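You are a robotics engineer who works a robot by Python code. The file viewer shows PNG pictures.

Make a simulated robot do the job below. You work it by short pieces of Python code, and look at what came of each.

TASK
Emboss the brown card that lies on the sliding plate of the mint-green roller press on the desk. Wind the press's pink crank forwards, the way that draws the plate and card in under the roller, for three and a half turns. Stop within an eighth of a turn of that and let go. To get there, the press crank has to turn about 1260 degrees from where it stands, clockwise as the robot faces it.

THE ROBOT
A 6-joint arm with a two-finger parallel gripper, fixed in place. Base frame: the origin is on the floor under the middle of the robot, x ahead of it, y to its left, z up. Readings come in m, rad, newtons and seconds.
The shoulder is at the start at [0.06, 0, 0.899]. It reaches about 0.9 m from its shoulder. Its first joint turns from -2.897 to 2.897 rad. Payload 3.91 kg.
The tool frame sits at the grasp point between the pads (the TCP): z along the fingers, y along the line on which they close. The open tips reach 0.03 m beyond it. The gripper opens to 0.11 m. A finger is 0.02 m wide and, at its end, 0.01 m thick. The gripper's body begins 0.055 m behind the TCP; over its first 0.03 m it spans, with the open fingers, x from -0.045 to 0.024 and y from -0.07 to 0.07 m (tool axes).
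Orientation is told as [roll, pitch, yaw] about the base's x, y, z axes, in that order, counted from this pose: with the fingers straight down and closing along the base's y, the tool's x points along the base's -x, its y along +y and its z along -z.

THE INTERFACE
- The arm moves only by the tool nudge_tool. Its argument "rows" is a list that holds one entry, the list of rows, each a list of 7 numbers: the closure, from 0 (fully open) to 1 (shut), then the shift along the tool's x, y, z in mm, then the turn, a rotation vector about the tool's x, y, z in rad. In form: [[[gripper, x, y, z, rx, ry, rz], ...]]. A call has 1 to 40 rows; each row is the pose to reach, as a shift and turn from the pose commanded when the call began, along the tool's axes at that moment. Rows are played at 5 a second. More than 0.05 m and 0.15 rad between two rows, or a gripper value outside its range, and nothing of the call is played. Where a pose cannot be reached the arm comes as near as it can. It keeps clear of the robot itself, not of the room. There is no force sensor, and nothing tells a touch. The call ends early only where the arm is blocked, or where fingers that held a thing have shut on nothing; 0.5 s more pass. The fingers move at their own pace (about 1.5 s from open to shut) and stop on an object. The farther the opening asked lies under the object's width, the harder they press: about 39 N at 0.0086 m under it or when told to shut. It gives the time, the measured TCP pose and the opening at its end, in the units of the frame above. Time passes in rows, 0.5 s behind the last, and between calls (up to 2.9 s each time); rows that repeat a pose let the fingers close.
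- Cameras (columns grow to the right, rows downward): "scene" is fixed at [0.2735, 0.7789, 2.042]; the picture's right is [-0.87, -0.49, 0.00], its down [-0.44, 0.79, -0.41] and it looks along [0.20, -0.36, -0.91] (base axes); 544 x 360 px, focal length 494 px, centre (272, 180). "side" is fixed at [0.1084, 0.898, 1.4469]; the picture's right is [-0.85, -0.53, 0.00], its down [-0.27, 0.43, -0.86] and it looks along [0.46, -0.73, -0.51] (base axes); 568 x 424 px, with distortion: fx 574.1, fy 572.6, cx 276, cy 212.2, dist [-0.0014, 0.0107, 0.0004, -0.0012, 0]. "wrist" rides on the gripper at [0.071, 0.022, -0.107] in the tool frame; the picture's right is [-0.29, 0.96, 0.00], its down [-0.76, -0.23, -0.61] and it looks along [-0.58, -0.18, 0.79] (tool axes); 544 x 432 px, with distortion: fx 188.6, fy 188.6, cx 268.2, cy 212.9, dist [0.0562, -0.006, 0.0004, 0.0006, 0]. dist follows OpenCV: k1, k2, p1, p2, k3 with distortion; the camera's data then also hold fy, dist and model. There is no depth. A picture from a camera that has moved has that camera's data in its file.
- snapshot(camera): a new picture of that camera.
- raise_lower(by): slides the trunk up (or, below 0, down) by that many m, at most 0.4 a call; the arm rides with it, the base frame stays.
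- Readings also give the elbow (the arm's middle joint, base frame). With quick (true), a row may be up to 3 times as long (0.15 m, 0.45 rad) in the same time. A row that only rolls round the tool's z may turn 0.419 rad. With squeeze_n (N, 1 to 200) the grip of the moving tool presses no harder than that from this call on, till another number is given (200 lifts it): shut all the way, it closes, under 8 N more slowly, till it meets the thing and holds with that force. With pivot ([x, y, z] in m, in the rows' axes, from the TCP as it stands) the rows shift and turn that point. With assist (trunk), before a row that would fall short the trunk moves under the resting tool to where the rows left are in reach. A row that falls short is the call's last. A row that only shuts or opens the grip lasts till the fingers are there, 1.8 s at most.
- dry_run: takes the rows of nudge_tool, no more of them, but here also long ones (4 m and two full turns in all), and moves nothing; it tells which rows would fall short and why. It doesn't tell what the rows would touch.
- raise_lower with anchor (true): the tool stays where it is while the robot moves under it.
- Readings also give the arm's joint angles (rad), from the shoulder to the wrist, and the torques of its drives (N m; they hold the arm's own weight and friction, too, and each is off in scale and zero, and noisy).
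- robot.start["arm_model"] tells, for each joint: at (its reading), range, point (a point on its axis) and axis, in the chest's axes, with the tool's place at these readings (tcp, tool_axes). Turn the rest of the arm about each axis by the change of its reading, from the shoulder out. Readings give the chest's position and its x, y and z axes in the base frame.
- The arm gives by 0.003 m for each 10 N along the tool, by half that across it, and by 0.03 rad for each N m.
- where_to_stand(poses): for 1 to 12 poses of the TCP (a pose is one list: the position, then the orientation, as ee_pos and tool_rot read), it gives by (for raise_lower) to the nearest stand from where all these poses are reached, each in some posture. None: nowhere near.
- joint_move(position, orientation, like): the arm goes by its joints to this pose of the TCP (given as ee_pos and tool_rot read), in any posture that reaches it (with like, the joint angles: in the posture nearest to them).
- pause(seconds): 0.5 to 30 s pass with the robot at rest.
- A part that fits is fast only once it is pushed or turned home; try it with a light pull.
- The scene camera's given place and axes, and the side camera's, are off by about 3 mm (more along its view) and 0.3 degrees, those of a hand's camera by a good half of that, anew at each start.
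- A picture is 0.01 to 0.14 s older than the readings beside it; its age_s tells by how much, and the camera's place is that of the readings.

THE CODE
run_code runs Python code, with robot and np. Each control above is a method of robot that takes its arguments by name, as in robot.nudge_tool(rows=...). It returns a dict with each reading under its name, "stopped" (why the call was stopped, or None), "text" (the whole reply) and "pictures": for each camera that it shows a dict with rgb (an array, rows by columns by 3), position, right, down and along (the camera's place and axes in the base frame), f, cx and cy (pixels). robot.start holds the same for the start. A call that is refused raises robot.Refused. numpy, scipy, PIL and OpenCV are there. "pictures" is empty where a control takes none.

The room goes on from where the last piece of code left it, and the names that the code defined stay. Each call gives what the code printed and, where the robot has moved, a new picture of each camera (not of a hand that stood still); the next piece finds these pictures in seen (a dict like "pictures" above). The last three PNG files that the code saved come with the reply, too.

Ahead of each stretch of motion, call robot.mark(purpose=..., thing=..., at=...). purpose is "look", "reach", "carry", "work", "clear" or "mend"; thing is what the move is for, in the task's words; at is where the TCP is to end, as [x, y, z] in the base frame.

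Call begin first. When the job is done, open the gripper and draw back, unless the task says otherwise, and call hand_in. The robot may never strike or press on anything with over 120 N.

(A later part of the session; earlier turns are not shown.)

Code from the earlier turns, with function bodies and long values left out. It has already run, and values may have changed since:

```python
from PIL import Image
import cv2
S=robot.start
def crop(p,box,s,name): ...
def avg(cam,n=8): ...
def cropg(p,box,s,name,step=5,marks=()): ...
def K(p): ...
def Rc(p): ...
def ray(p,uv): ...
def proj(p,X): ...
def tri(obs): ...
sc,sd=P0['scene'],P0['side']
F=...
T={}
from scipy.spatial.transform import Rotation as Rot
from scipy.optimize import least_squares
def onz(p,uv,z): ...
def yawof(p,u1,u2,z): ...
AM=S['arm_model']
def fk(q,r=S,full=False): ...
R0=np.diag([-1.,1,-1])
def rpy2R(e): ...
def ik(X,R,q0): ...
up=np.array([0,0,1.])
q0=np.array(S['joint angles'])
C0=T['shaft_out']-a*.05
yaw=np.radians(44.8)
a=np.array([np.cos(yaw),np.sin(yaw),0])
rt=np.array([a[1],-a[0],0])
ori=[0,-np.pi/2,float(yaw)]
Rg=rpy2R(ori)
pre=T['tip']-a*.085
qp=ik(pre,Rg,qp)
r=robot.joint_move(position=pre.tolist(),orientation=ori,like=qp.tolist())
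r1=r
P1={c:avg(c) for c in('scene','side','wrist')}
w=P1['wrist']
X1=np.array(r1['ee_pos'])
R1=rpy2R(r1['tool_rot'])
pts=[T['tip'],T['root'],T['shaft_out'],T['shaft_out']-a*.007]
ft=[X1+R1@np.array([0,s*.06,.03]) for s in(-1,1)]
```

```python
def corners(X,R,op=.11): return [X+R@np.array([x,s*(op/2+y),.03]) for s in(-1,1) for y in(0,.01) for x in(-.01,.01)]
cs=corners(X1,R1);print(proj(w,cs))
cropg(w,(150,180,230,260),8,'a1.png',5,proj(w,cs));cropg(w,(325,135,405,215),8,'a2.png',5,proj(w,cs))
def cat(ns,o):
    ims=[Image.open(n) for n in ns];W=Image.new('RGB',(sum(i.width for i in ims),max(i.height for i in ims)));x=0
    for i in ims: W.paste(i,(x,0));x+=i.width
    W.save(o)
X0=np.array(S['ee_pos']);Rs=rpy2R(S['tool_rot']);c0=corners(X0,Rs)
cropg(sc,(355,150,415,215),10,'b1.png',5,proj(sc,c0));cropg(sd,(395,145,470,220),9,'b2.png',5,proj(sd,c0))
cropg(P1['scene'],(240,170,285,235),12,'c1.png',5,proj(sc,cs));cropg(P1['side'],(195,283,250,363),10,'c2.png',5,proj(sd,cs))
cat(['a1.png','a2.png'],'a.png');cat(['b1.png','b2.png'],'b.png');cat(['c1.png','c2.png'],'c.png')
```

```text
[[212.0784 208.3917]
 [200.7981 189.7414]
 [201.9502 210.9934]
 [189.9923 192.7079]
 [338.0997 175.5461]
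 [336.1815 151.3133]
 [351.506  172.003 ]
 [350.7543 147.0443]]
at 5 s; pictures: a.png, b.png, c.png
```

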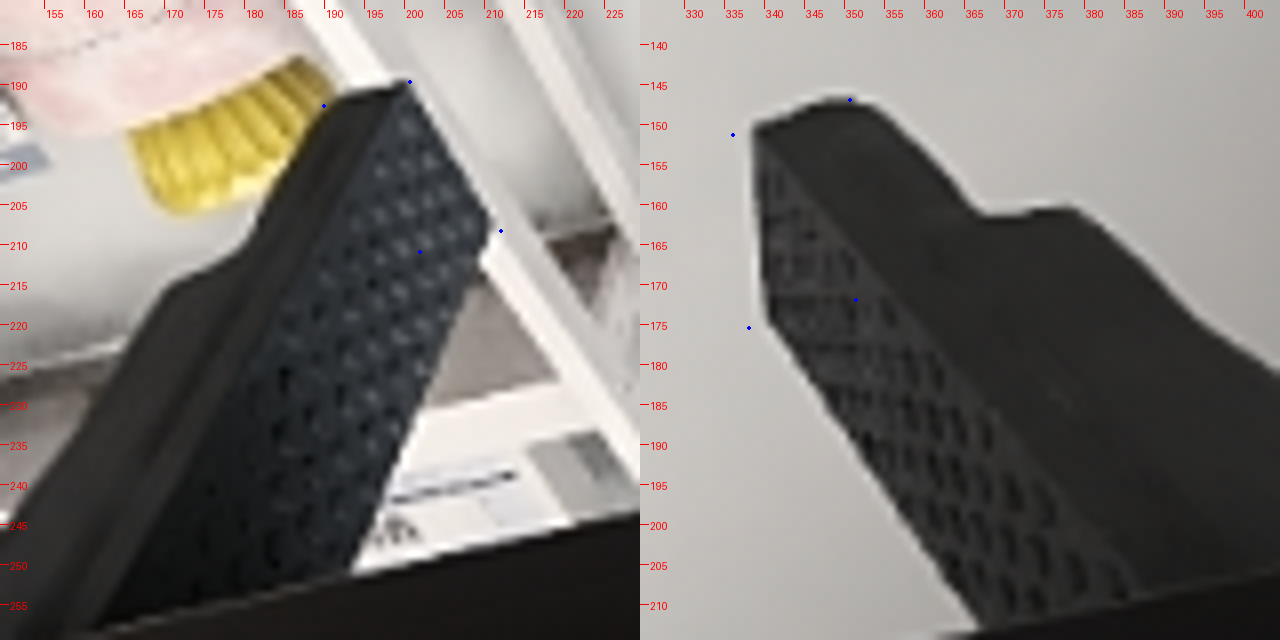

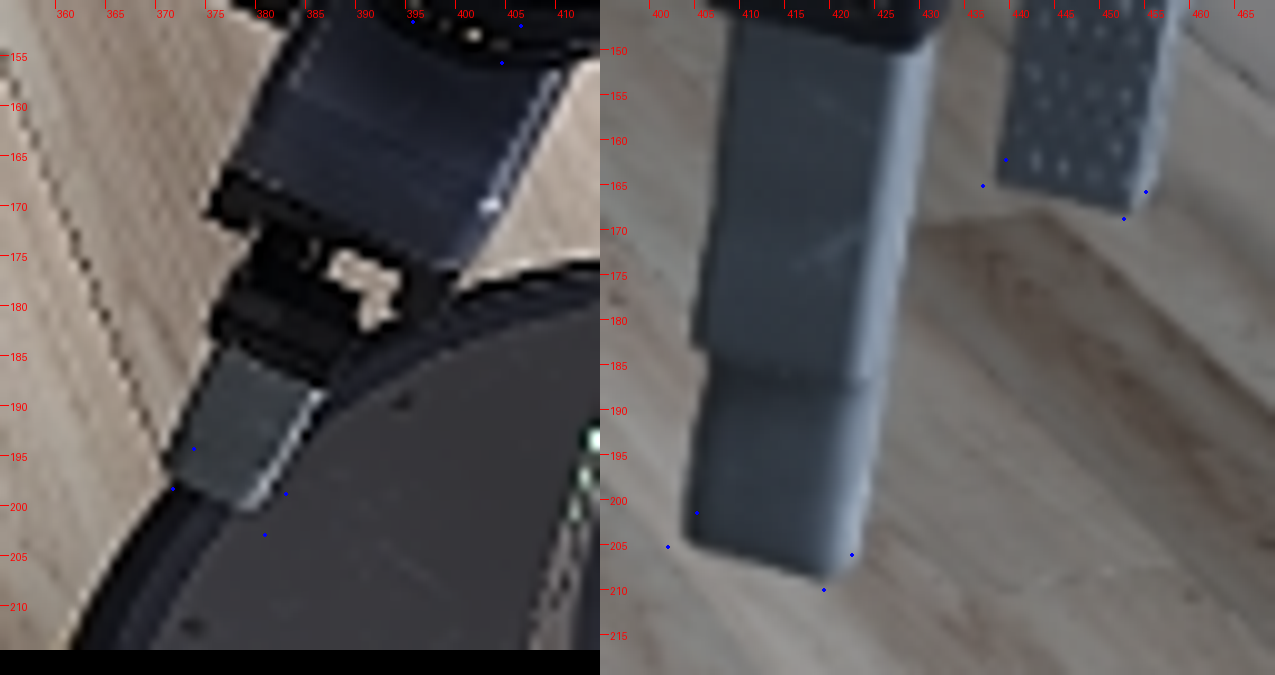

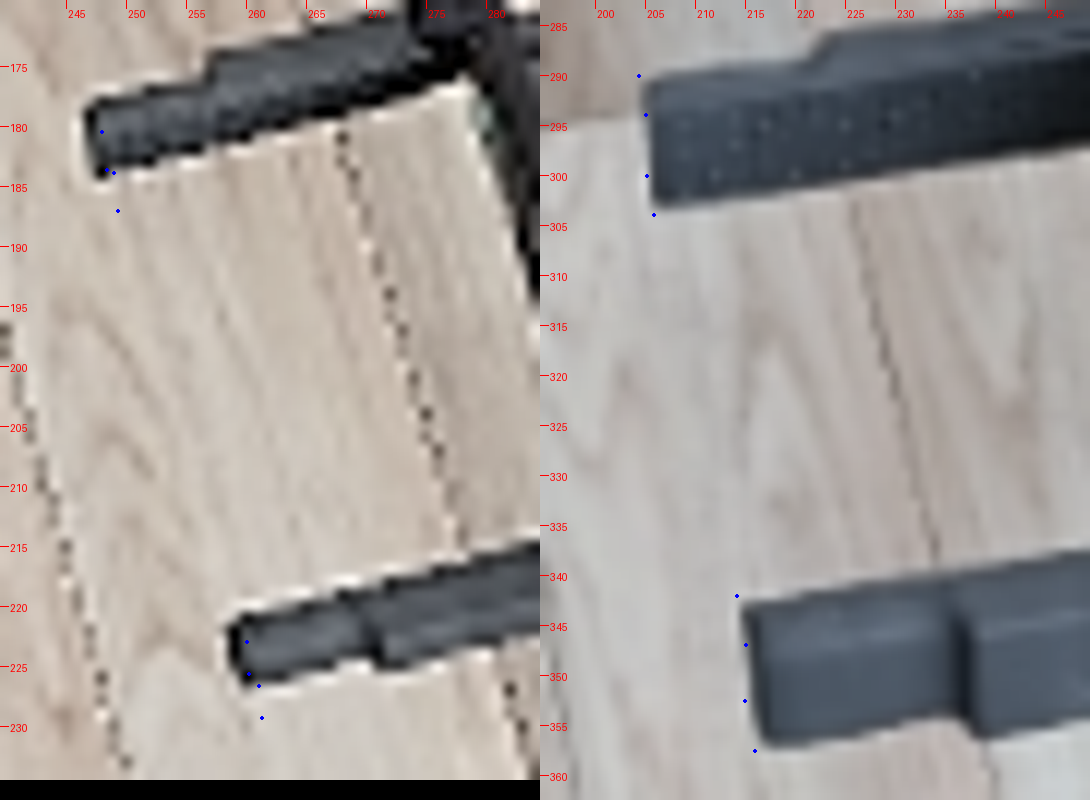

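```python
def adj(p,d):
    q=dict(p);R=Rc(p);R2=Rot.from_rotvec(d[3:]).as_matrix()@R
    q['position']=np.array(p['position'])+R.T@d[:3];q['right'],q['down'],q['along']=R2;return q
def model(x):
    C=x[18:21];yw,Rr,th,L,t1,t2=x[21:27]
    A=np.array([np.cos(yw),np.sin(yw),0]);Rt=np.array([A[1],-A[0],0])
    H=C+Rr*(np.cos(th)*up+np.sin(th)*Rt)
    return dict(root=H,tip=H-A*L,shaft_out=C+A*t1,shaft_in=C+A*t2)
W1={'tip':((281.3,162.6),.3),'root':((279.2,145.4),.6),'shaft_out':((263.8,86),1.)}
extra=[]
def res(x):
    c,s_,w_=adj(sc,x[:6]),adj(sd,x[6:12]),adj(w,x[12:18]);e=[]
    pr=np.array([.003,.003,.005,.005,.005,.005]);e+=list(x[:6]/pr)+list(x[6:12]/pr)+list(x[12:18]/pr/.6)
    M=model(x)
    for k in M:
        e+=list((proj(c,M[k])[0]-F[k][0])/.4)+list((proj(s_,M[k])[0]-F[k][1])/.4)
    for k,(uv,sg) in W1.items(): e+=list((proj(w_,M[k])[0]-uv)/sg)
    for p,k,uv,sg in extra: e+=list((proj(adj(p,x[12:18]),M[k])[0]-uv)/sg)
    e+=list(((proj(c,ft)-[(247.0,181.2),(259.0,223.8)])/.4).ravel())+list(((proj(s_,ft)-[(205.2,296.9),(215.6,350.0)])/.5).ravel())
    hw,ho=x[27:29]
    pc=[X1+R1@np.array([i*hw,j*ho,.03]) for j in(-1,1) for i in(1,-1)]
    e+=list(((proj(w_,pc)-[(200.5,189.6),(211,207.3),(338.5,150.2),(340.2,174)])/.6).ravel())+[(hw-.01)/.0005,(ho-.055)/.0005]
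    e+=list((proj(s_,X0+Rs@[0,-.055,.03])[0]-(446,166.4))/1.)+list((proj(s_,X0+Rs@[0,.065,.03])[0]-(412.3,206.8))/1.)+list((proj(c,X0+Rs@[0,.065,.03])[0]-(375,198.8))/.8)
    for k in('screw','cardFR','cardFL','plateFR','plateFL'):
        (o1,d1),(o2,d2)=ray(c,F[k][0]),ray(s_,F[k][1]);n=np.cross(d1,d2);e.append((o1-o2)@n/np.linalg.norm(n)/.0015)
    e.append((yawof(c,(184.7,173.8),(214.6,304.7),.747)[0]-90-np.degrees(x[21]))/.2)
    return np.array(e)
x0=np.r_[np.zeros(18),T['shaft_out'],yaw,.068,0,.055,.008,.03,.01,.055]
def fit():
    global xs
    s=least_squares(res,x0,x_scale=.003,diff_step=None,jac='3-point');xs=s.x;sg=np.sqrt(np.diag(np.linalg.inv(s.jac.T@s.jac)))
    print('chi2',2*s.cost,len(s.fun)-len(xs));print(xs[:18].reshape(3,6));print(xs[18:]);print(sg[18:]);print(s.fun.round(1));print(model(xs))
fit()
def rect(p,C,name,half=(.05,.05,.1),s=8000,circ=()):
    u=np.arange(-half[0],half[0],1/s);v=np.arange(half[2],-half[1],-1/s);U,V=np.meshgrid(u,v)
    uv=proj(p,C+U.reshape(-1,1)*rt+V.reshape(-1,1)*up).reshape(*U.shape,2).astype(np.float32)
    im=cv2.remap(p['rgb'],uv[...,0],uv[...,1],cv2.INTER_CUBIC)
    for Xc,rr in circ:
        for t in np.arange(0,6.28,.2):
            cv2.circle(im,(int(round((((Xc-C)@rt)+half[0]+rr*np.cos(t))*s)),int(round((half[2]-(Xc-C)[2]+rr*np.sin(t))*s))),1,(255,0,0),-1)
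    Image.fromarray(im).save(name)
M=model(xs);rect(adj(w,xs[12:18]),xs[18:21]+a*.004,'a.png',half=(.05,.03,.1),circ=[(M['shaft_out'],.011),(M['root'],.009)])
```

```text
chi2 8.720154647897052 41
[[ 0.0004  0.0006  0.0015  0.0043 -0.0029  0.0024]
 [-0.001   0.0004  0.0026  0.0003 -0.0003 -0.0006]
 [-0.0004  0.0004  0.0022  0.0004  0.0001  0.0004]]
[ 0.6079  0.4811  0.819   0.7827  0.0643 -0.0002  0.055   0.009   0.0327
  0.0096  0.0553]
[0.0007 0.0007 0.0009 0.0043 0.0008 0.0121 0.0007 0.0007 0.0007 0.0002
 0.0004]
[ 0.1  0.2  0.3  0.9 -0.6  0.5 -0.3  0.1  0.5  0.1 -0.1 -0.1 -0.2  0.2
  0.7  0.1  0.   0.1 -0.9 -0.1  0.4 -0.   0.5 -0.3 -0.3  0.7  0.4 -0.1
 -0.3 -0.5  0.1  0.4  0.   0.   0.   0.1 -0.1  0.3  0.1 -0.4  0.2  0.5
 -0.1 -0.   0.6  0.1 -0.1 -0.3 -0.2 -0.3  0.6  0.4 -0.1 -0.  -0.2 -0.2
 -0.8  0.6  0.1 -0.2 -0.4  0.2 -0.3 -0.4 -0.1  0.  -0.6  0.3  0.3 -0.1]
{'root': array([0.6079, 0.4811, 0.8834]), 'tip': array([0.5689, 0.4423, 0.8834]), 'shaft_out': array([0.6143, 0.4875, 0.819 ]), 'shaft_in': array([0.6311, 0.5042, 0.819 ])}
at 5 s; pictures: a.png
```

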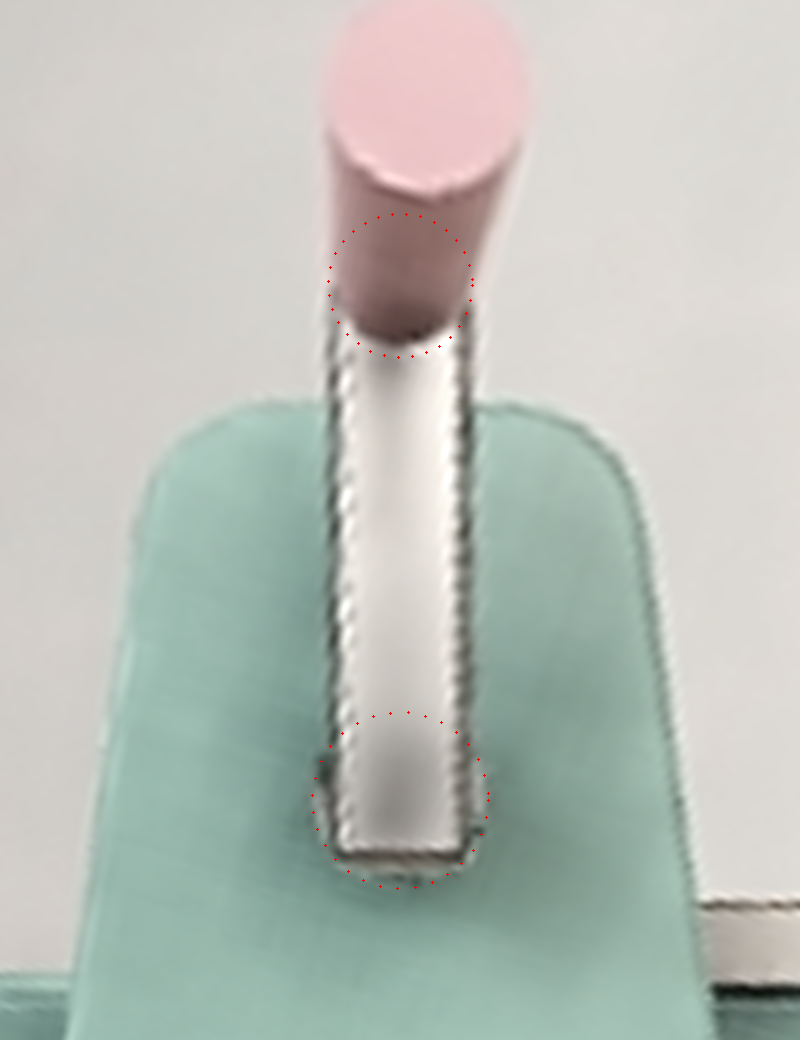

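```python
Ch=xs[18:21].copy();Rr=.0645
Cg=Ch-a*.039;G=Cg+Rr*up
cmd=pre.copy()
def ss(s): s=np.clip(s,0,1);return s*s*(3-2*s)
def row(g,X): return [float(g)]+[float(v) for v in Rg.T@(X-cmd)*1000]+[0.,0.,0.]
d=G-cmd;da=(d@a)*a;dl=d-da;n=7
rows=[row(.65*min(1,i/4),cmd+da*ss(i/n)+dl*ss(i/n*1.6)) for i in range(1,n+1)]
robot.mark(purpose='reach',thing='pink crank',at=G.tolist())
r=robot.nudge_tool(rows=[rows]);cmd=G.copy();print(r['text'],G);r2=r
P2={c:avg(c,5) for c in('scene','side','wrist')}
M=model(xs);pts=list(M.values());w2=adj(P2['wrist'],xs[12:18]);print(proj(w2,pts))
cropg(w2,(200,30,350,270),5,'a.png',10,proj(w2,pts))
cropg(P2['side'],(110,295,230,385),8,'b.png',10)
```

```text
clock: 6.7
ee_pos: [0.5804, 0.4538, 0.8841]
tool_rot: [0.541, -1.572, 0.241]
opening: 0.0385
joint angles: [-0.688, 0.915, 0.0, 1.447, -0.131, -0.796, 0.093]
joint torques: [-0.23, -19.31, 0.78, -6.14, 0.26, -1.05, 0.03]
elbow: [0.2696, 0.1706, 1.1443]
joints allow a turn about the tool's z of: [2.793, -2.967]
trunk travel left (down, up): [-0.339, 0.251]
chest position: [0.0002, 0.0014, 0.8988]
chest axes: [[1.0, 0.0, -0.0008], [0.0, 1.0, -0.0013], [0.0008, 0.0013, 1.0]] [0.5803 0.4536 0.8835]
[[269.7829 176.4077]
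 [270.0907 217.7585]
 [241.9699  84.7182]
 [245.4266  82.0675]]
at 7 s; pictures: scene, wrist, side, a.png, b.png
```

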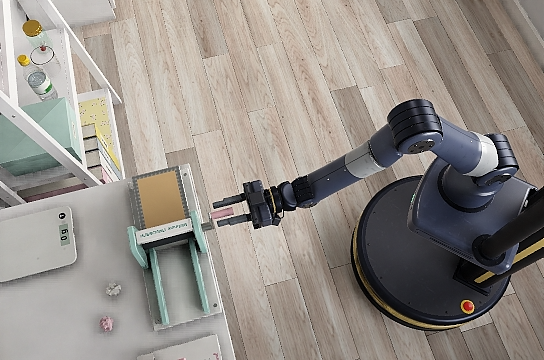

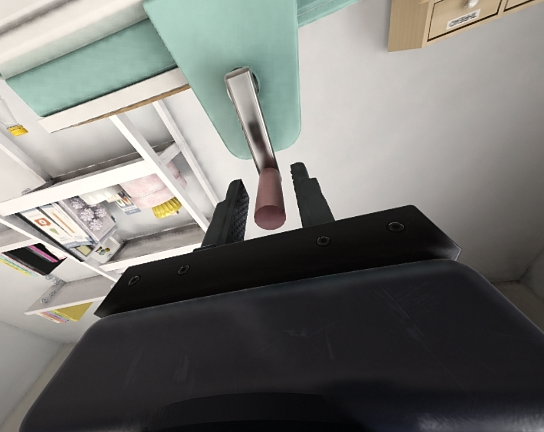

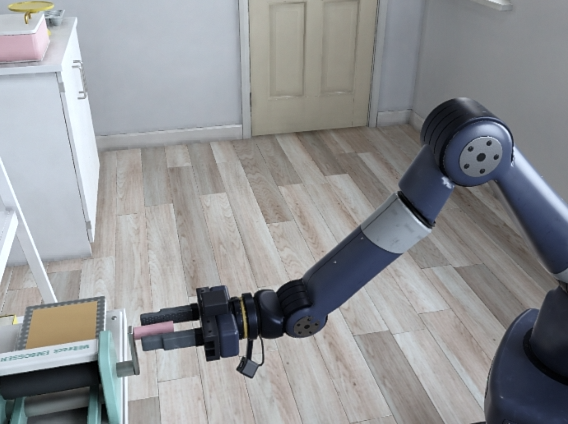

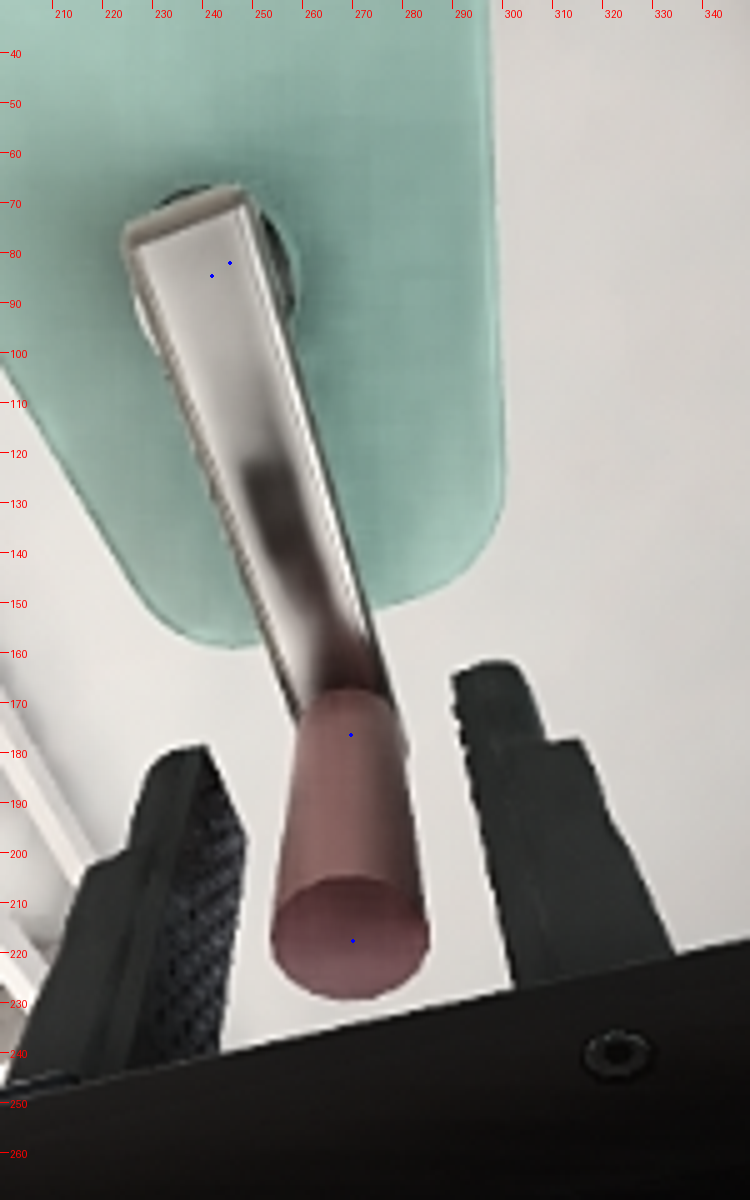

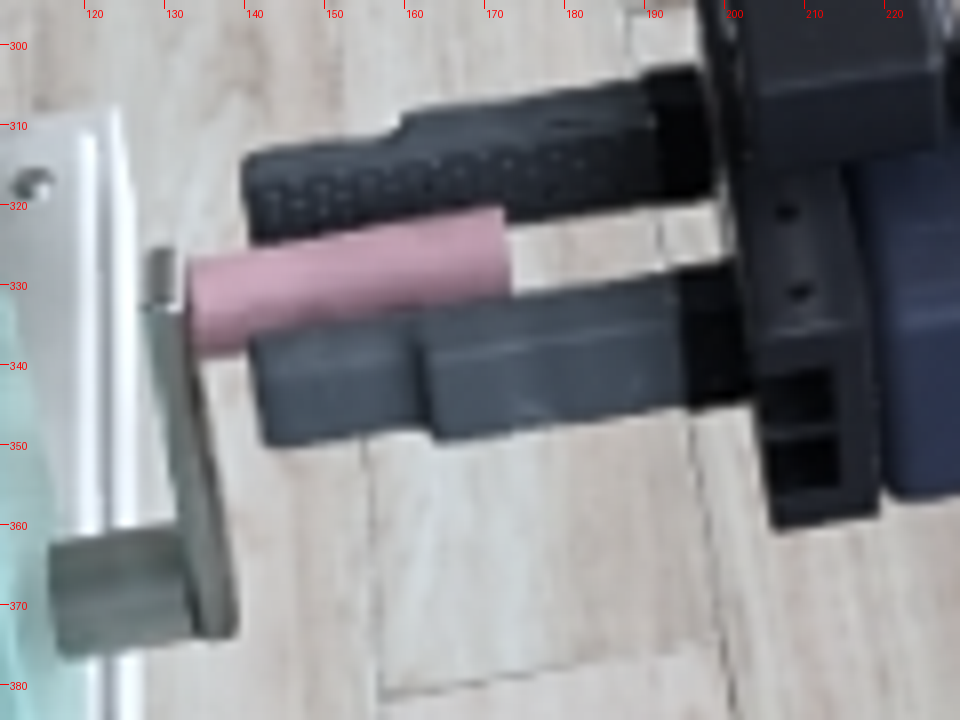

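```python
rect(w2,M['shaft_out'],'a1.png',half=(.02,.02,.02),s=12000,circ=[(M['shaft_out'],.011)])
rect(w2,M['tip'],'a2.png',half=(.02,.02,.02),s=12000,circ=[(M['tip'],.0095)])
rect(w2,Ch,'a3.png',half=(.02,.02,.08),s=10000,circ=[(M['root'],.0085),(Ch,.009)])
cat(['a1.png','a2.png','a3.png'],'a.png')
def circ(t): return Cg+Rr*(np.cos(t)*up+np.sin(t)*rt)
print(robot.dry_run(rows=[[row(1,circ(t)) for t in np.radians(np.arange(12,361,12))]])['text'])
```

```text
every row is in reach
at 7 s; pictures: scene, wrist, side, a2.png, a3.png, a.png
```

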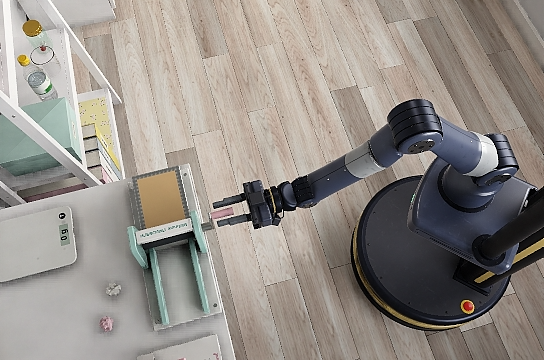

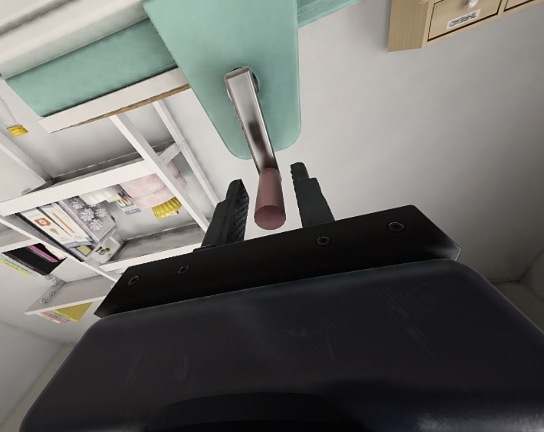

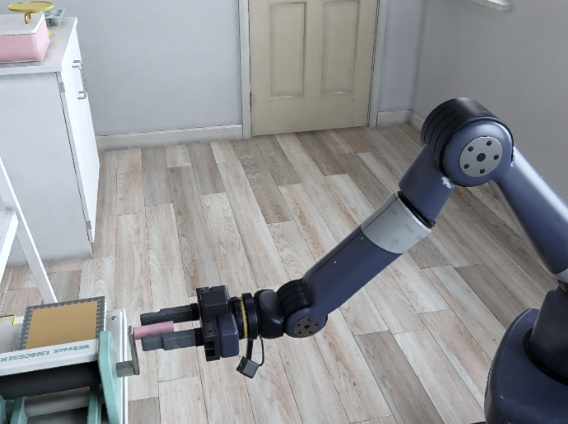

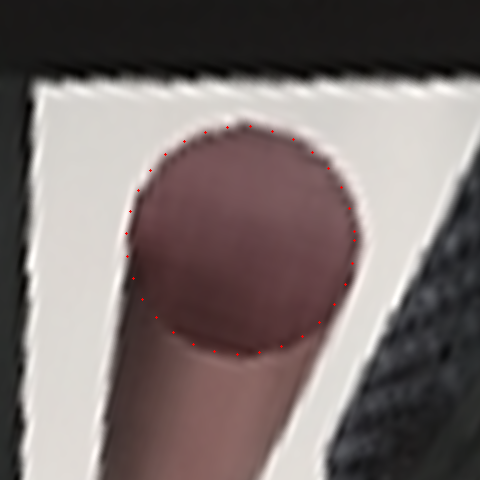

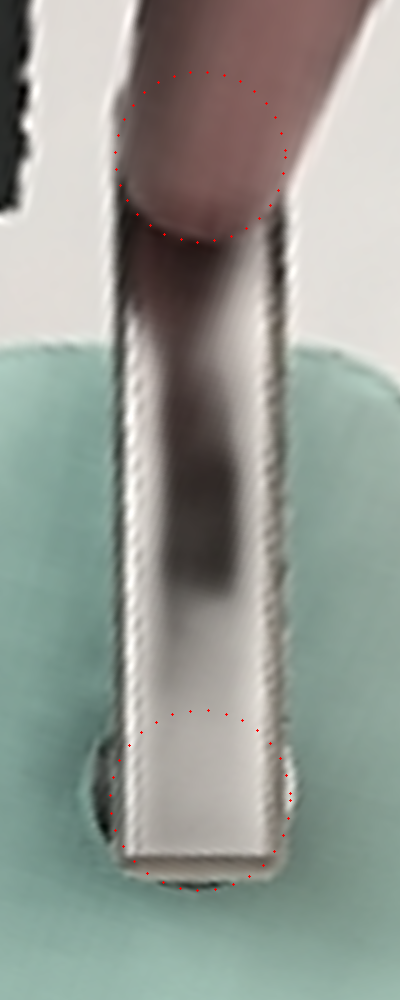

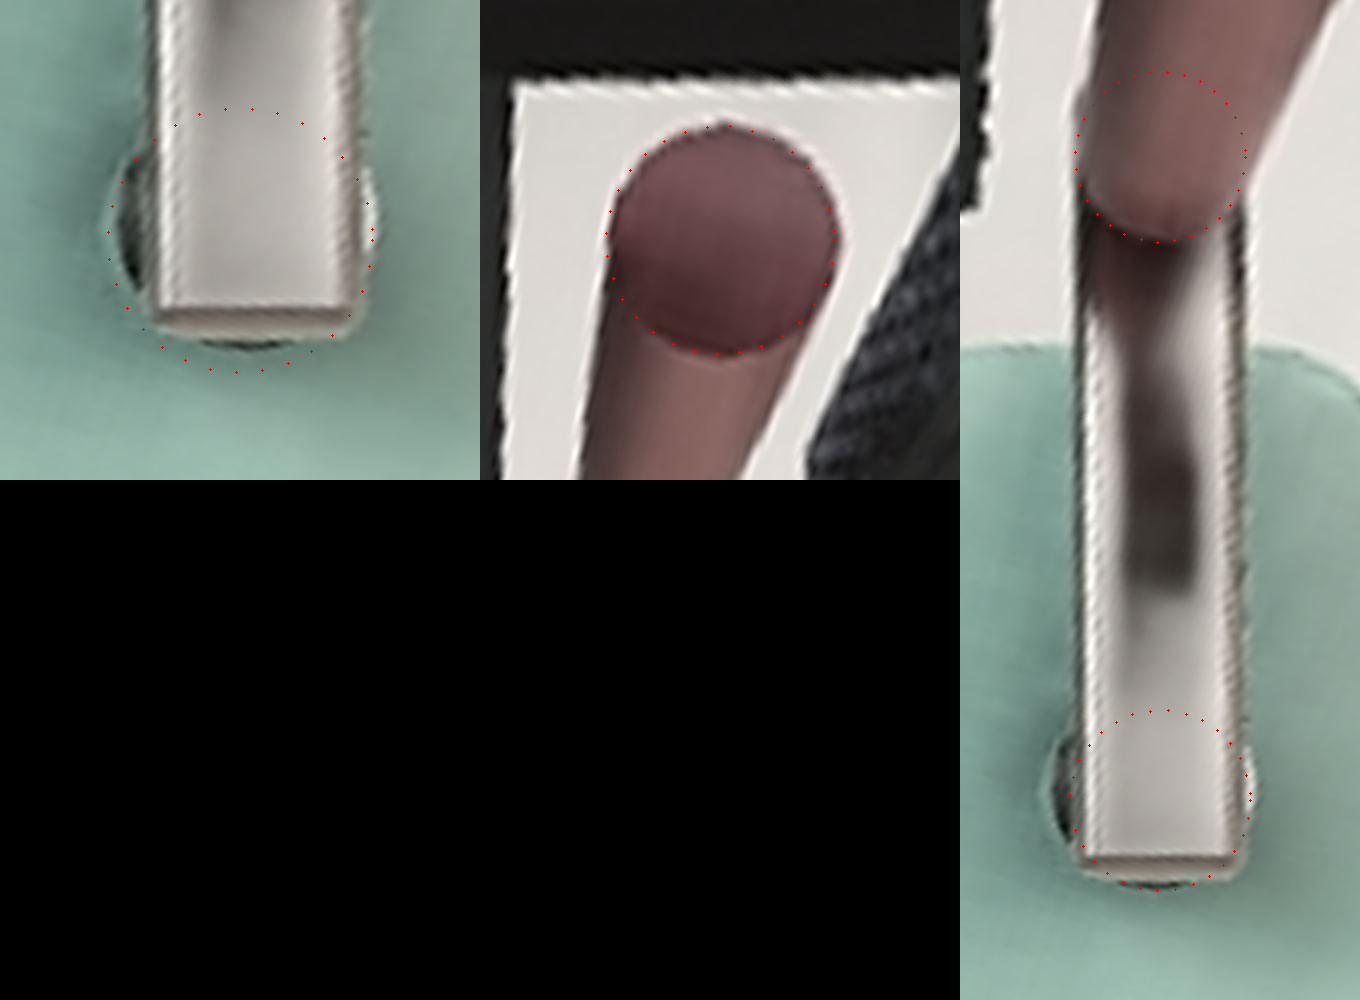

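```python
extra=[(P2['wrist'],'shaft_out',proj(w2,M['shaft_out']+.0006*rt+.0019*up)[0],.5),(P2['wrist'],'tip',proj(w2,M['tip']+.0004*rt)[0],.5),(P2['wrist'],'root',proj(w2,M['root']+.0004*rt+.0001*up)[0],.6)]
W1['shaft_out']=((263.9,86.6),.7)
fit()
```

```text
chi2 17.16397267911612 47
[[ 0.0004  0.0006  0.0018  0.0042 -0.003   0.0012]
 [-0.0011  0.0005  0.0032  0.0002 -0.0006 -0.0022]
 [-0.0001  0.0001  0.0012  0.0027  0.002  -0.0001]]
[0.608  0.481  0.8203 0.7816 0.0632 0.0015 0.0549 0.0089 0.0327 0.0096
 0.0556]
[0.0005 0.0005 0.0005 0.004  0.0005 0.0065 0.0006 0.0007 0.0007 0.0002
 0.0004]
[ 0.1  0.2  0.4  0.8 -0.6  0.2 -0.4  0.2  0.6  0.  -0.1 -0.4 -0.   0.
  0.4  0.9  0.7 -0.  -0.9 -0.1  0.4  0.5  0.4 -0.2 -0.3  1.1  0.4 -0.4
 -0.2 -1.2  0.   0.2 -0.1 -0.7 -0.6  0.6 -0.3  0.5  0.3  0.8  0.4 -1.2
  0.4 -0.1  0.2  0.1  0.1  0.7  0.   0.2  0.5  0.5  0.   0.2 -0.2 -0.2
  0.7  0.5 -0.4  0.  -0.3 -0.1 -0.7  1.1  0.  -0.5 -0.3 -0.  -0.2 -0.4
 -0.1  0.  -0.6  0.3  0.2 -0.1]
{'root': array([0.6081, 0.4809, 0.8835]), 'tip': array([0.5691, 0.4422, 0.8835]), 'shaft_out': array([0.6143, 0.4873, 0.8203]), 'shaft_in': array([0.6312, 0.504 , 0.8203])}
at 7 s; pictures: none, as the robot has not moved
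```

```python
Rr=.0632;Cg=G-Rr*up;Ch=xs[18:21].copy()
robot.mark(purpose='reach',thing='pink crank',at=G.tolist())
r=robot.nudge_tool(rows=[[row(1,cmd)]]);print(r['text'])
ang=0.
def wind(deg,n):
    global cmd,ang
    v=np.ones(n);v[0]=v[-1]=.5;ts=ang+np.cumsum(v)/v.sum()*deg
    end=circ(np.radians(ts[-1]))
    robot.mark(purpose='work',thing='pink crank',at=end.tolist())
    r=robot.nudge_tool(rows=[[row(1,circ(np.radians(t))) for t in ts]])
    print(r['text']);
    if not r['stopped']: cmd=end;ang=ts[-1]
    e=np.array(r['ee_pos'])-end;print('angle',ang,'err mm (axis,right,up)',np.array([e@a,e@rt,e[2]])*1000,Rot.from_matrix(Rg.T@rpy2R(r['tool_rot'])).as_rotvec())
    return r
if .012<r['opening']<.021 and not r['stopped']: r=wind(180,19)
```

```text
clock: 7.4
ee_pos: [0.5802, 0.4543, 0.884]
tool_rot: [0.196, -1.57, 0.587]
opening: 0.0188
joint angles: [-0.688, 0.915, 0.0, 1.447, -0.134, -0.794, 0.096]
joint torques: [0.29, -19.68, 0.85, -6.0, 0.28, -1.16, 0.06]
elbow: [0.2696, 0.1706, 1.1443]
joints allow a turn about the tool's z of: [2.793, -2.967]
trunk travel left (down, up): [-0.339, 0.251]
chest position: [0.0002, 0.0014, 0.8988]
chest axes: [[1.0, 0.0, -0.0008], [0.0, 1.0, -0.0013], [0.0008, 0.0013, 1.0]]
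clock: 11.9
ee_pos: [0.5799, 0.4492, 0.7356]
tool_rot: [0.41, -1.55, 0.371]
opening: 0.0
joint angles: [-0.681, 1.243, 0.0, 1.36, -0.12, -1.016, 0.072]
joint torques: [0.9, -25.06, 0.88, -5.8, 0.59, -1.91, 0.05]
elbow: [0.3195, 0.2126, 1.0434]
joints allow a turn about the tool's z of: [2.793, -2.967]
trunk travel left (down, up): [-0.338, 0.252]
chest position: [0.0008, 0.0021, 0.8995]
chest axes: [[1.0, 0.0006, -0.001], [-0.0006, 1.0, -0.0016], [0.001, 0.0016, 1.0]]
stopped in row 19: the held thing left the tool; the commanded pose is now the measured one
angle 0.0 err mm (axis,right,up) [ -3.3803   2.9032 -21.5442] [0.0009 0.0191 0.0083]
at 12 s; pictures: scene, wrist, side
```

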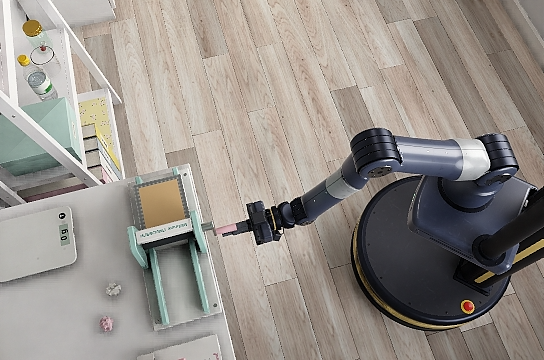

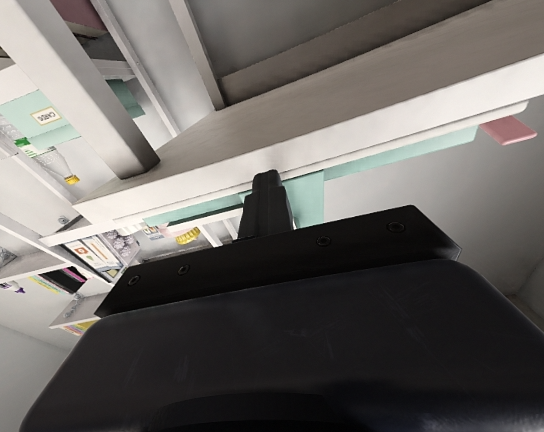

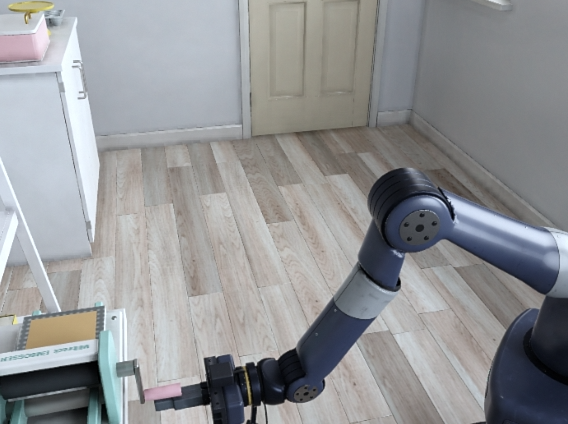

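```python
r3=r
P3={c:avg(c,6) for c in('scene','side','wrist')}
scA,sdA=adj(P3['scene'],xs[:6]),adj(P3['side'],xs[6:12])
def hand(t): H=Ch+Rr*(np.cos(t)*up+np.sin(t)*rt);return [H,H-a*.055]
X3=np.array(r3['ee_pos']);R3=rpy2R(r3['tool_rot'])
pts=sum([hand(np.radians(t)) for t in(160,180,200)],[])+[Ch,X3+R3[:,2]*.03]
print(proj(sdA,pts),proj(scA,pts))
cropg(sdA,(105,345,225,424),10,'a.png',5,proj(sdA,pts));cropg(scA,(190,200,270,255),14,'b.png',5,proj(scA,pts))
print(ik(circ(np.pi),Rg,qp),ik(X3,R3,qp),r3['joint angles'])
```

```text
[[143.4003 383.3847]
 [178.9798 377.3664]
 [144.1004 395.6496]
 [180.3229 389.3717]
 [144.2321 404.8731]
 [181.2919 398.3347]
 [139.0785 365.7085]
 [153.7885 402.7862]] [[214.3111 224.1012]
 [233.9137 218.9854]
 [216.2358 231.8339]
 [235.9028 226.6632]
 [217.903  238.774 ]
 [237.7388 233.5245]
 [213.8141 224.1779]
 [221.1645 232.2743]]
[-0.6916  1.207   0.      1.368  -0.1063 -1.0069  0.0571] [-0.6853  1.2465  0.      1.3585 -0.112  -1.0179  0.0656] [-0.681, 1.243, 0.0, 1.36, -0.12, -1.016, 0.072]
at 12 s; pictures: a.png, b.png
```

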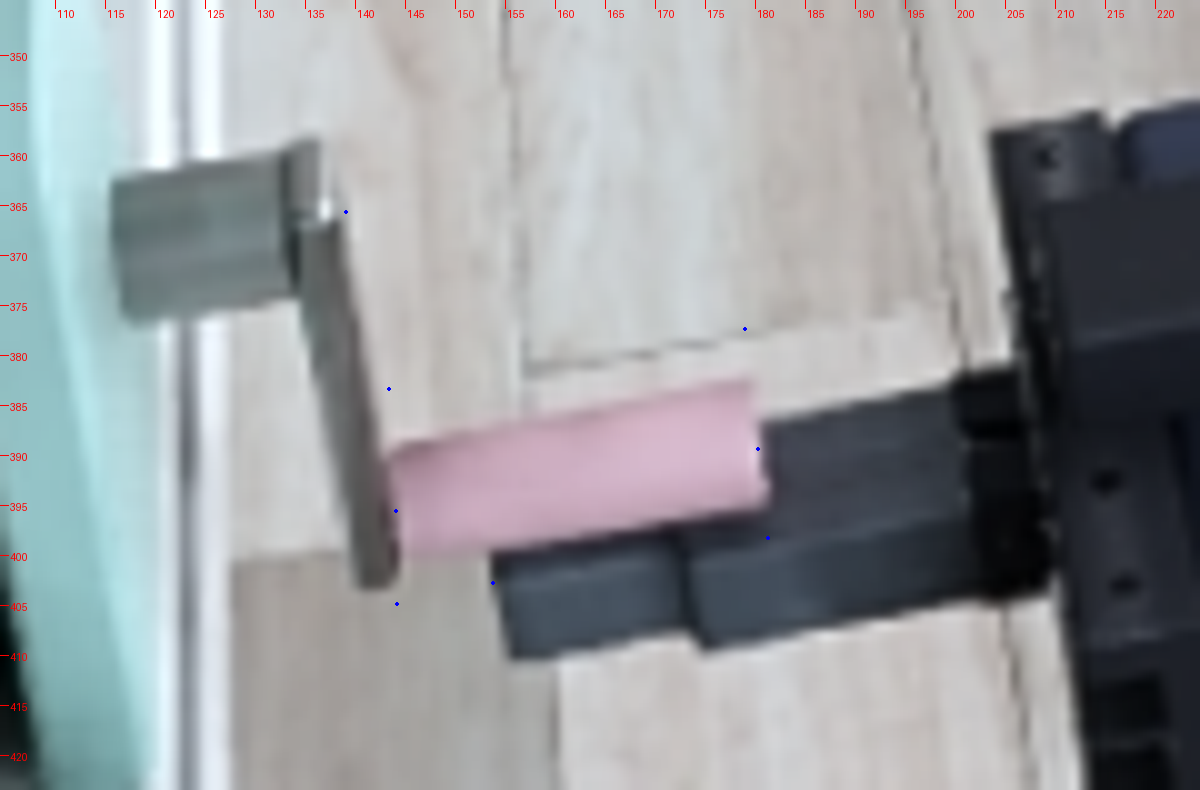

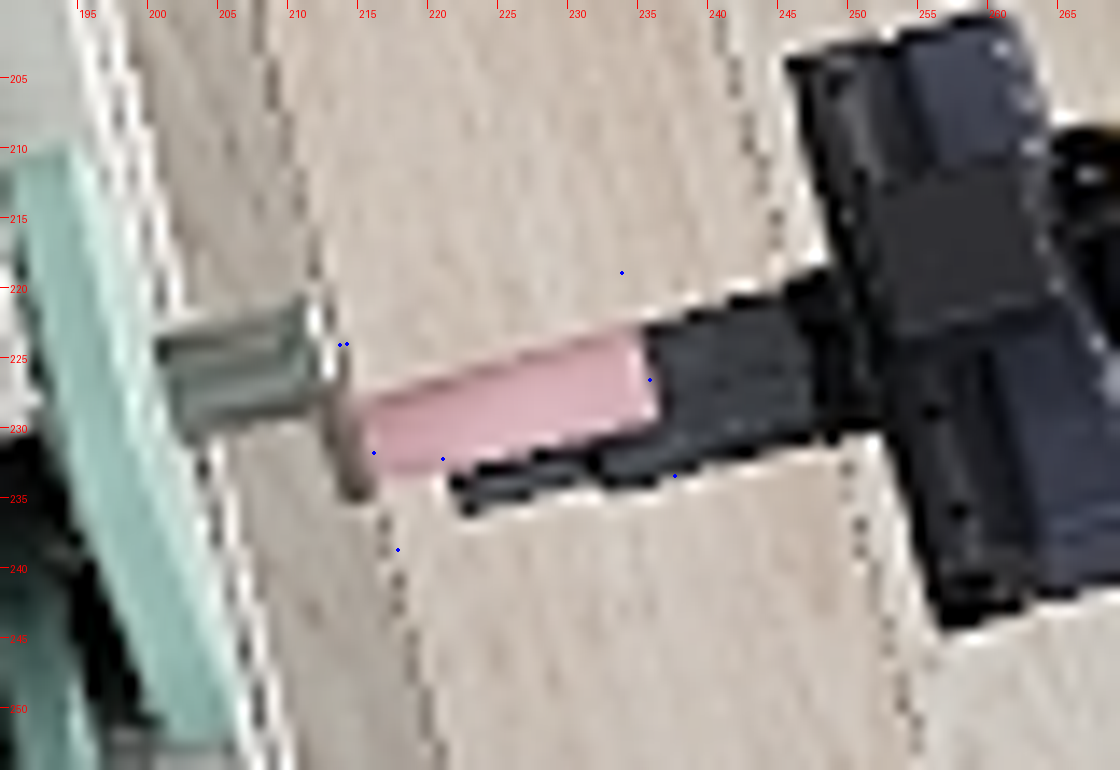

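```python
cmd=X3.copy();Rcmd=R3.copy();ang=178.4
def Rroll(d): return Rg@Rot.from_rotvec([0,0,np.radians(d)]).as_matrix()
def prow(g,X,R): return [float(g)]+[float(v) for v in Rcmd.T@(X-cmd)*1000]+[float(v) for v in Rot.from_matrix(Rcmd.T@R).as_rotvec()]
def report(r):
    e=np.array(r['ee_pos'])-cmd
    print('stopped',r['stopped'],'clock',r['clock'],'opening',r['opening'],'\nq',r['joint angles'],'\ntau',r['joint torques'])
    print('crank',ang,'roll',roll,'err mm (axis,right,up)',np.array([e@a,e@rt,e[2]])*1000,'rot err',Rg.T@Rot.from_matrix(rpy2R(r['tool_rot'])@Rcmd.T).as_rotvec())
roll=-36.
Xe=circ(np.radians(ang));Re=Rroll(roll);rv=Rot.from_matrix(Rcmd.T@Re).as_rotvec();n=7
rows=[prow(.6,cmd,Rcmd)]+[prow(.6,cmd+(Xe-cmd)*ss(i/n*1.4),Rcmd@Rot.from_rotvec(rv*ss(i/n)).as_matrix()) for i in range(1,n+1)]
robot.mark(purpose='mend',thing='pink crank',at=Xe.tolist())
r=robot.nudge_tool(rows=[rows]);cmd,Rcmd=Xe,Re;report(r);r4=r
def look(n=4):
    p=adj(avg('wrist',n),xs[12:18]);H=hand(np.radians(ang))
    rect(p,H[1],'a1.png',half=(.025,.025,.025),s=10000,circ=[(H[1],.0096)])
    s_=adj(avg('side',n),xs[6:12]);cropg(s_,(100,300,230,424),4,'a2.png',10,proj(s_,H));
    ims=[Image.open(n).copy() for n in('a1.png','a2.png')]
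    import os;os.remove('a1.png');os.remove('a2.png')
    W=Image.new('RGB',(sum(i.width for i in ims),max(i.height for i in ims)));W.paste(ims[0],(0,0));W.paste(ims[1],(ims[0].width,0));W.save('a.png')
look()
```

```text
stopped None clock 14.9 opening 0.0439 
q [-0.684, 1.201, 0.0, 1.363, -0.119, -0.995, -0.559] 
tau [0.07, -21.42, 0.74, -4.65, 0.15, -1.16, 0.1]
crank 178.4 roll -36.0 err mm (axis,right,up) [2.0616 0.3417 2.2312] rot err [-0.0034  0.0022  0.0025]
at 15 s; pictures: scene, wrist, side, a.png
```

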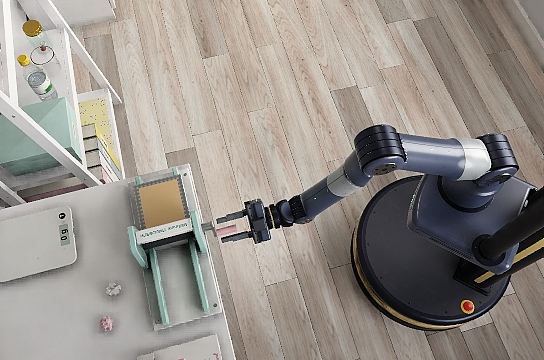

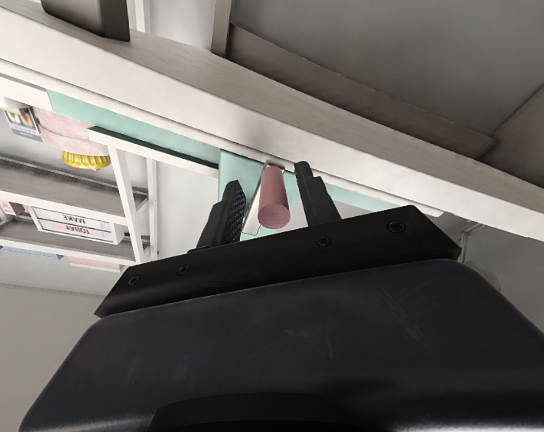

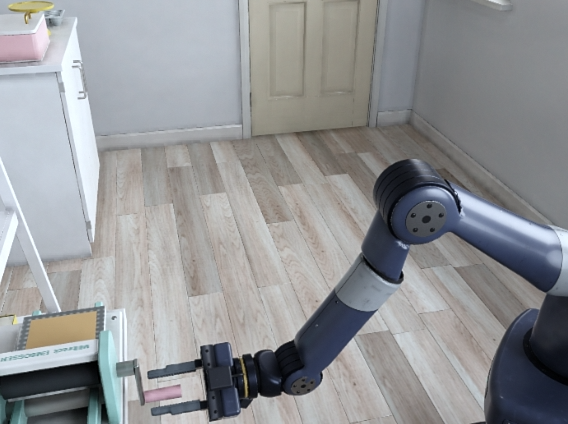

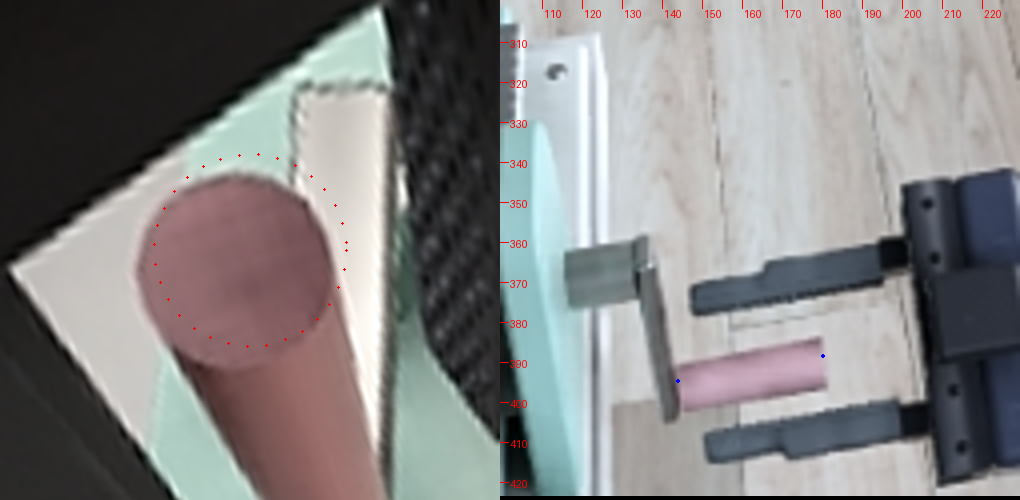

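```python
cmd=cmd+.0018*a+.0003*rt+.0018*up
Rr=.064;Cg=G-Rr*up;Ch[2]=Cg[2];ang=180.
def grip():
    global cmd
    X=circ(np.radians(ang));robot.mark(purpose='reach',thing='pink crank',at=X.tolist())
    n=2 if np.linalg.norm(X-cmd)>1e-6 else 1
    r=robot.nudge_tool(rows=[[prow(g,X,Rcmd) for g in (.75,1)[-n:]]]);cmd=X;report(r);return r
def strokerows(deg):
    n=int(np.ceil(deg/8.4))+1;v=np.ones(n);v[0]=v[-1]=.5;ds=np.cumsum(v)/v.sum()*deg
    return [[1.]+[float(u) for u in Rcmd.T@(circ(np.radians(ang+d))-cmd)*1000]+[0.,0.,float(np.radians(d))] for d in ds]
def stroke(deg):
    global cmd,Rcmd,ang,roll
    rows=strokerows(deg);t=robot.dry_run(rows=[rows])['text']
    if 'every row is in reach' not in t: print(t);return None
    end=circ(np.radians(ang+deg));robot.mark(purpose='work',thing='pink crank',at=end.tolist())
    r=robot.nudge_tool(rows=[rows])
    if r['stopped']: print(r['text']);return r
    ang+=deg;roll+=deg;cmd=end;Rcmd=Rroll(roll);report(r);return r
t=robot.dry_run(rows=[strokerows(194)])['text'];print(t)
if 'every row is in reach' in t:
    r=grip()
    if .012<r['opening']<.021 and not r['stopped']: r=stroke(70);look()
```

```text
every row is in reach
stopped None clock 15.8 opening 0.0189 
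q [-0.689, 1.204, 0.0, 1.368, -0.113, -1.002, -0.564] 
tau [0.72, -21.0, 0.75, -4.87, 0.3, -0.99, 0.07]
crank 180.0 roll -36.0 err mm (axis,right,up) [-1.0624 -1.5597 -0.0442] rot err [-0.0048  0.004   0.0045]
stopped None clock 18.2 opening 0.0189 
q [-0.812, 1.103, 0.0, 1.417, 0.033, -0.953, 0.579] 
tau [-3.08, -21.33, 0.74, -4.52, -0.41, -0.98, 0.06]
crank 250.0 roll 34.0 err mm (axis,right,up) [-0.6947  1.869  -0.3549] rot err [-0.0024 -0.0024  0.0054]
at 18 s; pictures: scene, wrist, side, a.png
```

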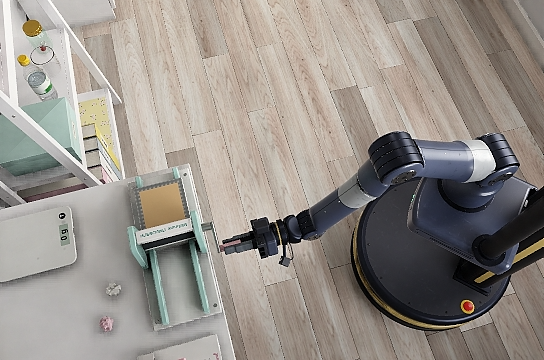

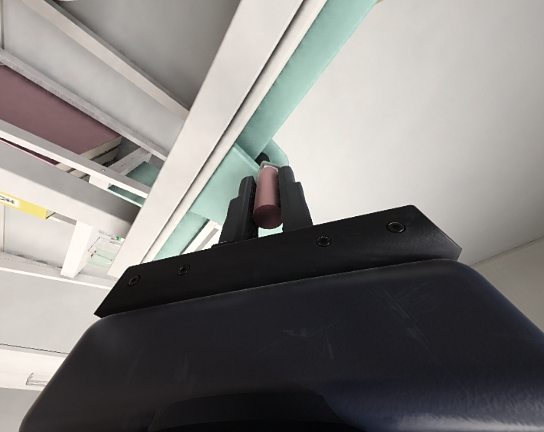

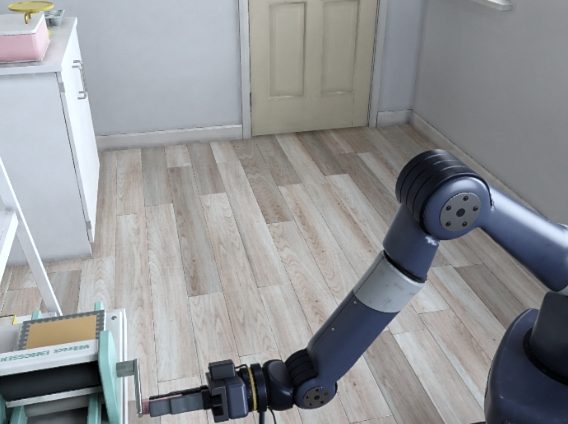

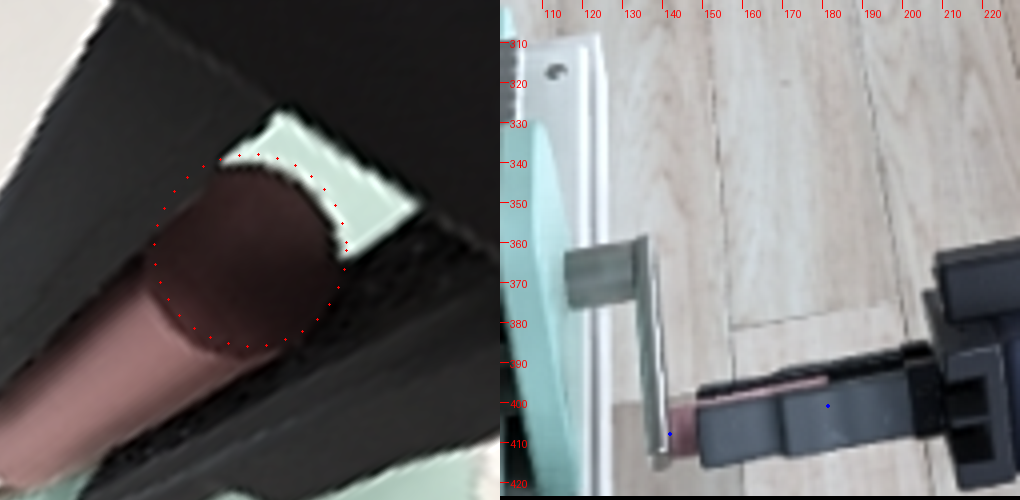

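```python
def release(g=.7):
    robot.mark(purpose='clear',thing='pink crank',at=cmd.tolist())
    r=robot.nudge_tool(rows=[[[g,0.,0.,0.,0.,0.,0.]]]);report(r);return r
r=stroke(124)
if r and not r['stopped']: r=release();look()
```

```text
stopped None clock 21.7 opening 0.0189 
q [-0.66, 0.916, 0.0, 1.443, -0.176, -0.794, 2.892] 
tau [2.87, -20.17, 0.77, -6.96, 0.57, -1.38, -0.02]
crank 374.0 roll 158.0 err mm (axis,right,up) [-0.3725 -1.7008  0.6569] rot err [-0.0048  0.0043  0.0092]
stopped None clock 22.5 opening 0.0339 
q [-0.658, 0.92, 0.0, 1.442, -0.176, -0.803, 2.882] 
tau [-0.19, -19.42, 0.78, -6.16, 0.11, -1.07, 0.06]
crank 374.0 roll 158.0 err mm (axis,right,up) [ 1.0422 -1.5643  0.4569] rot err [-0.0009 -0.0012 -0.0008]
at 23 s; pictures: scene, wrist, side, a.png
```

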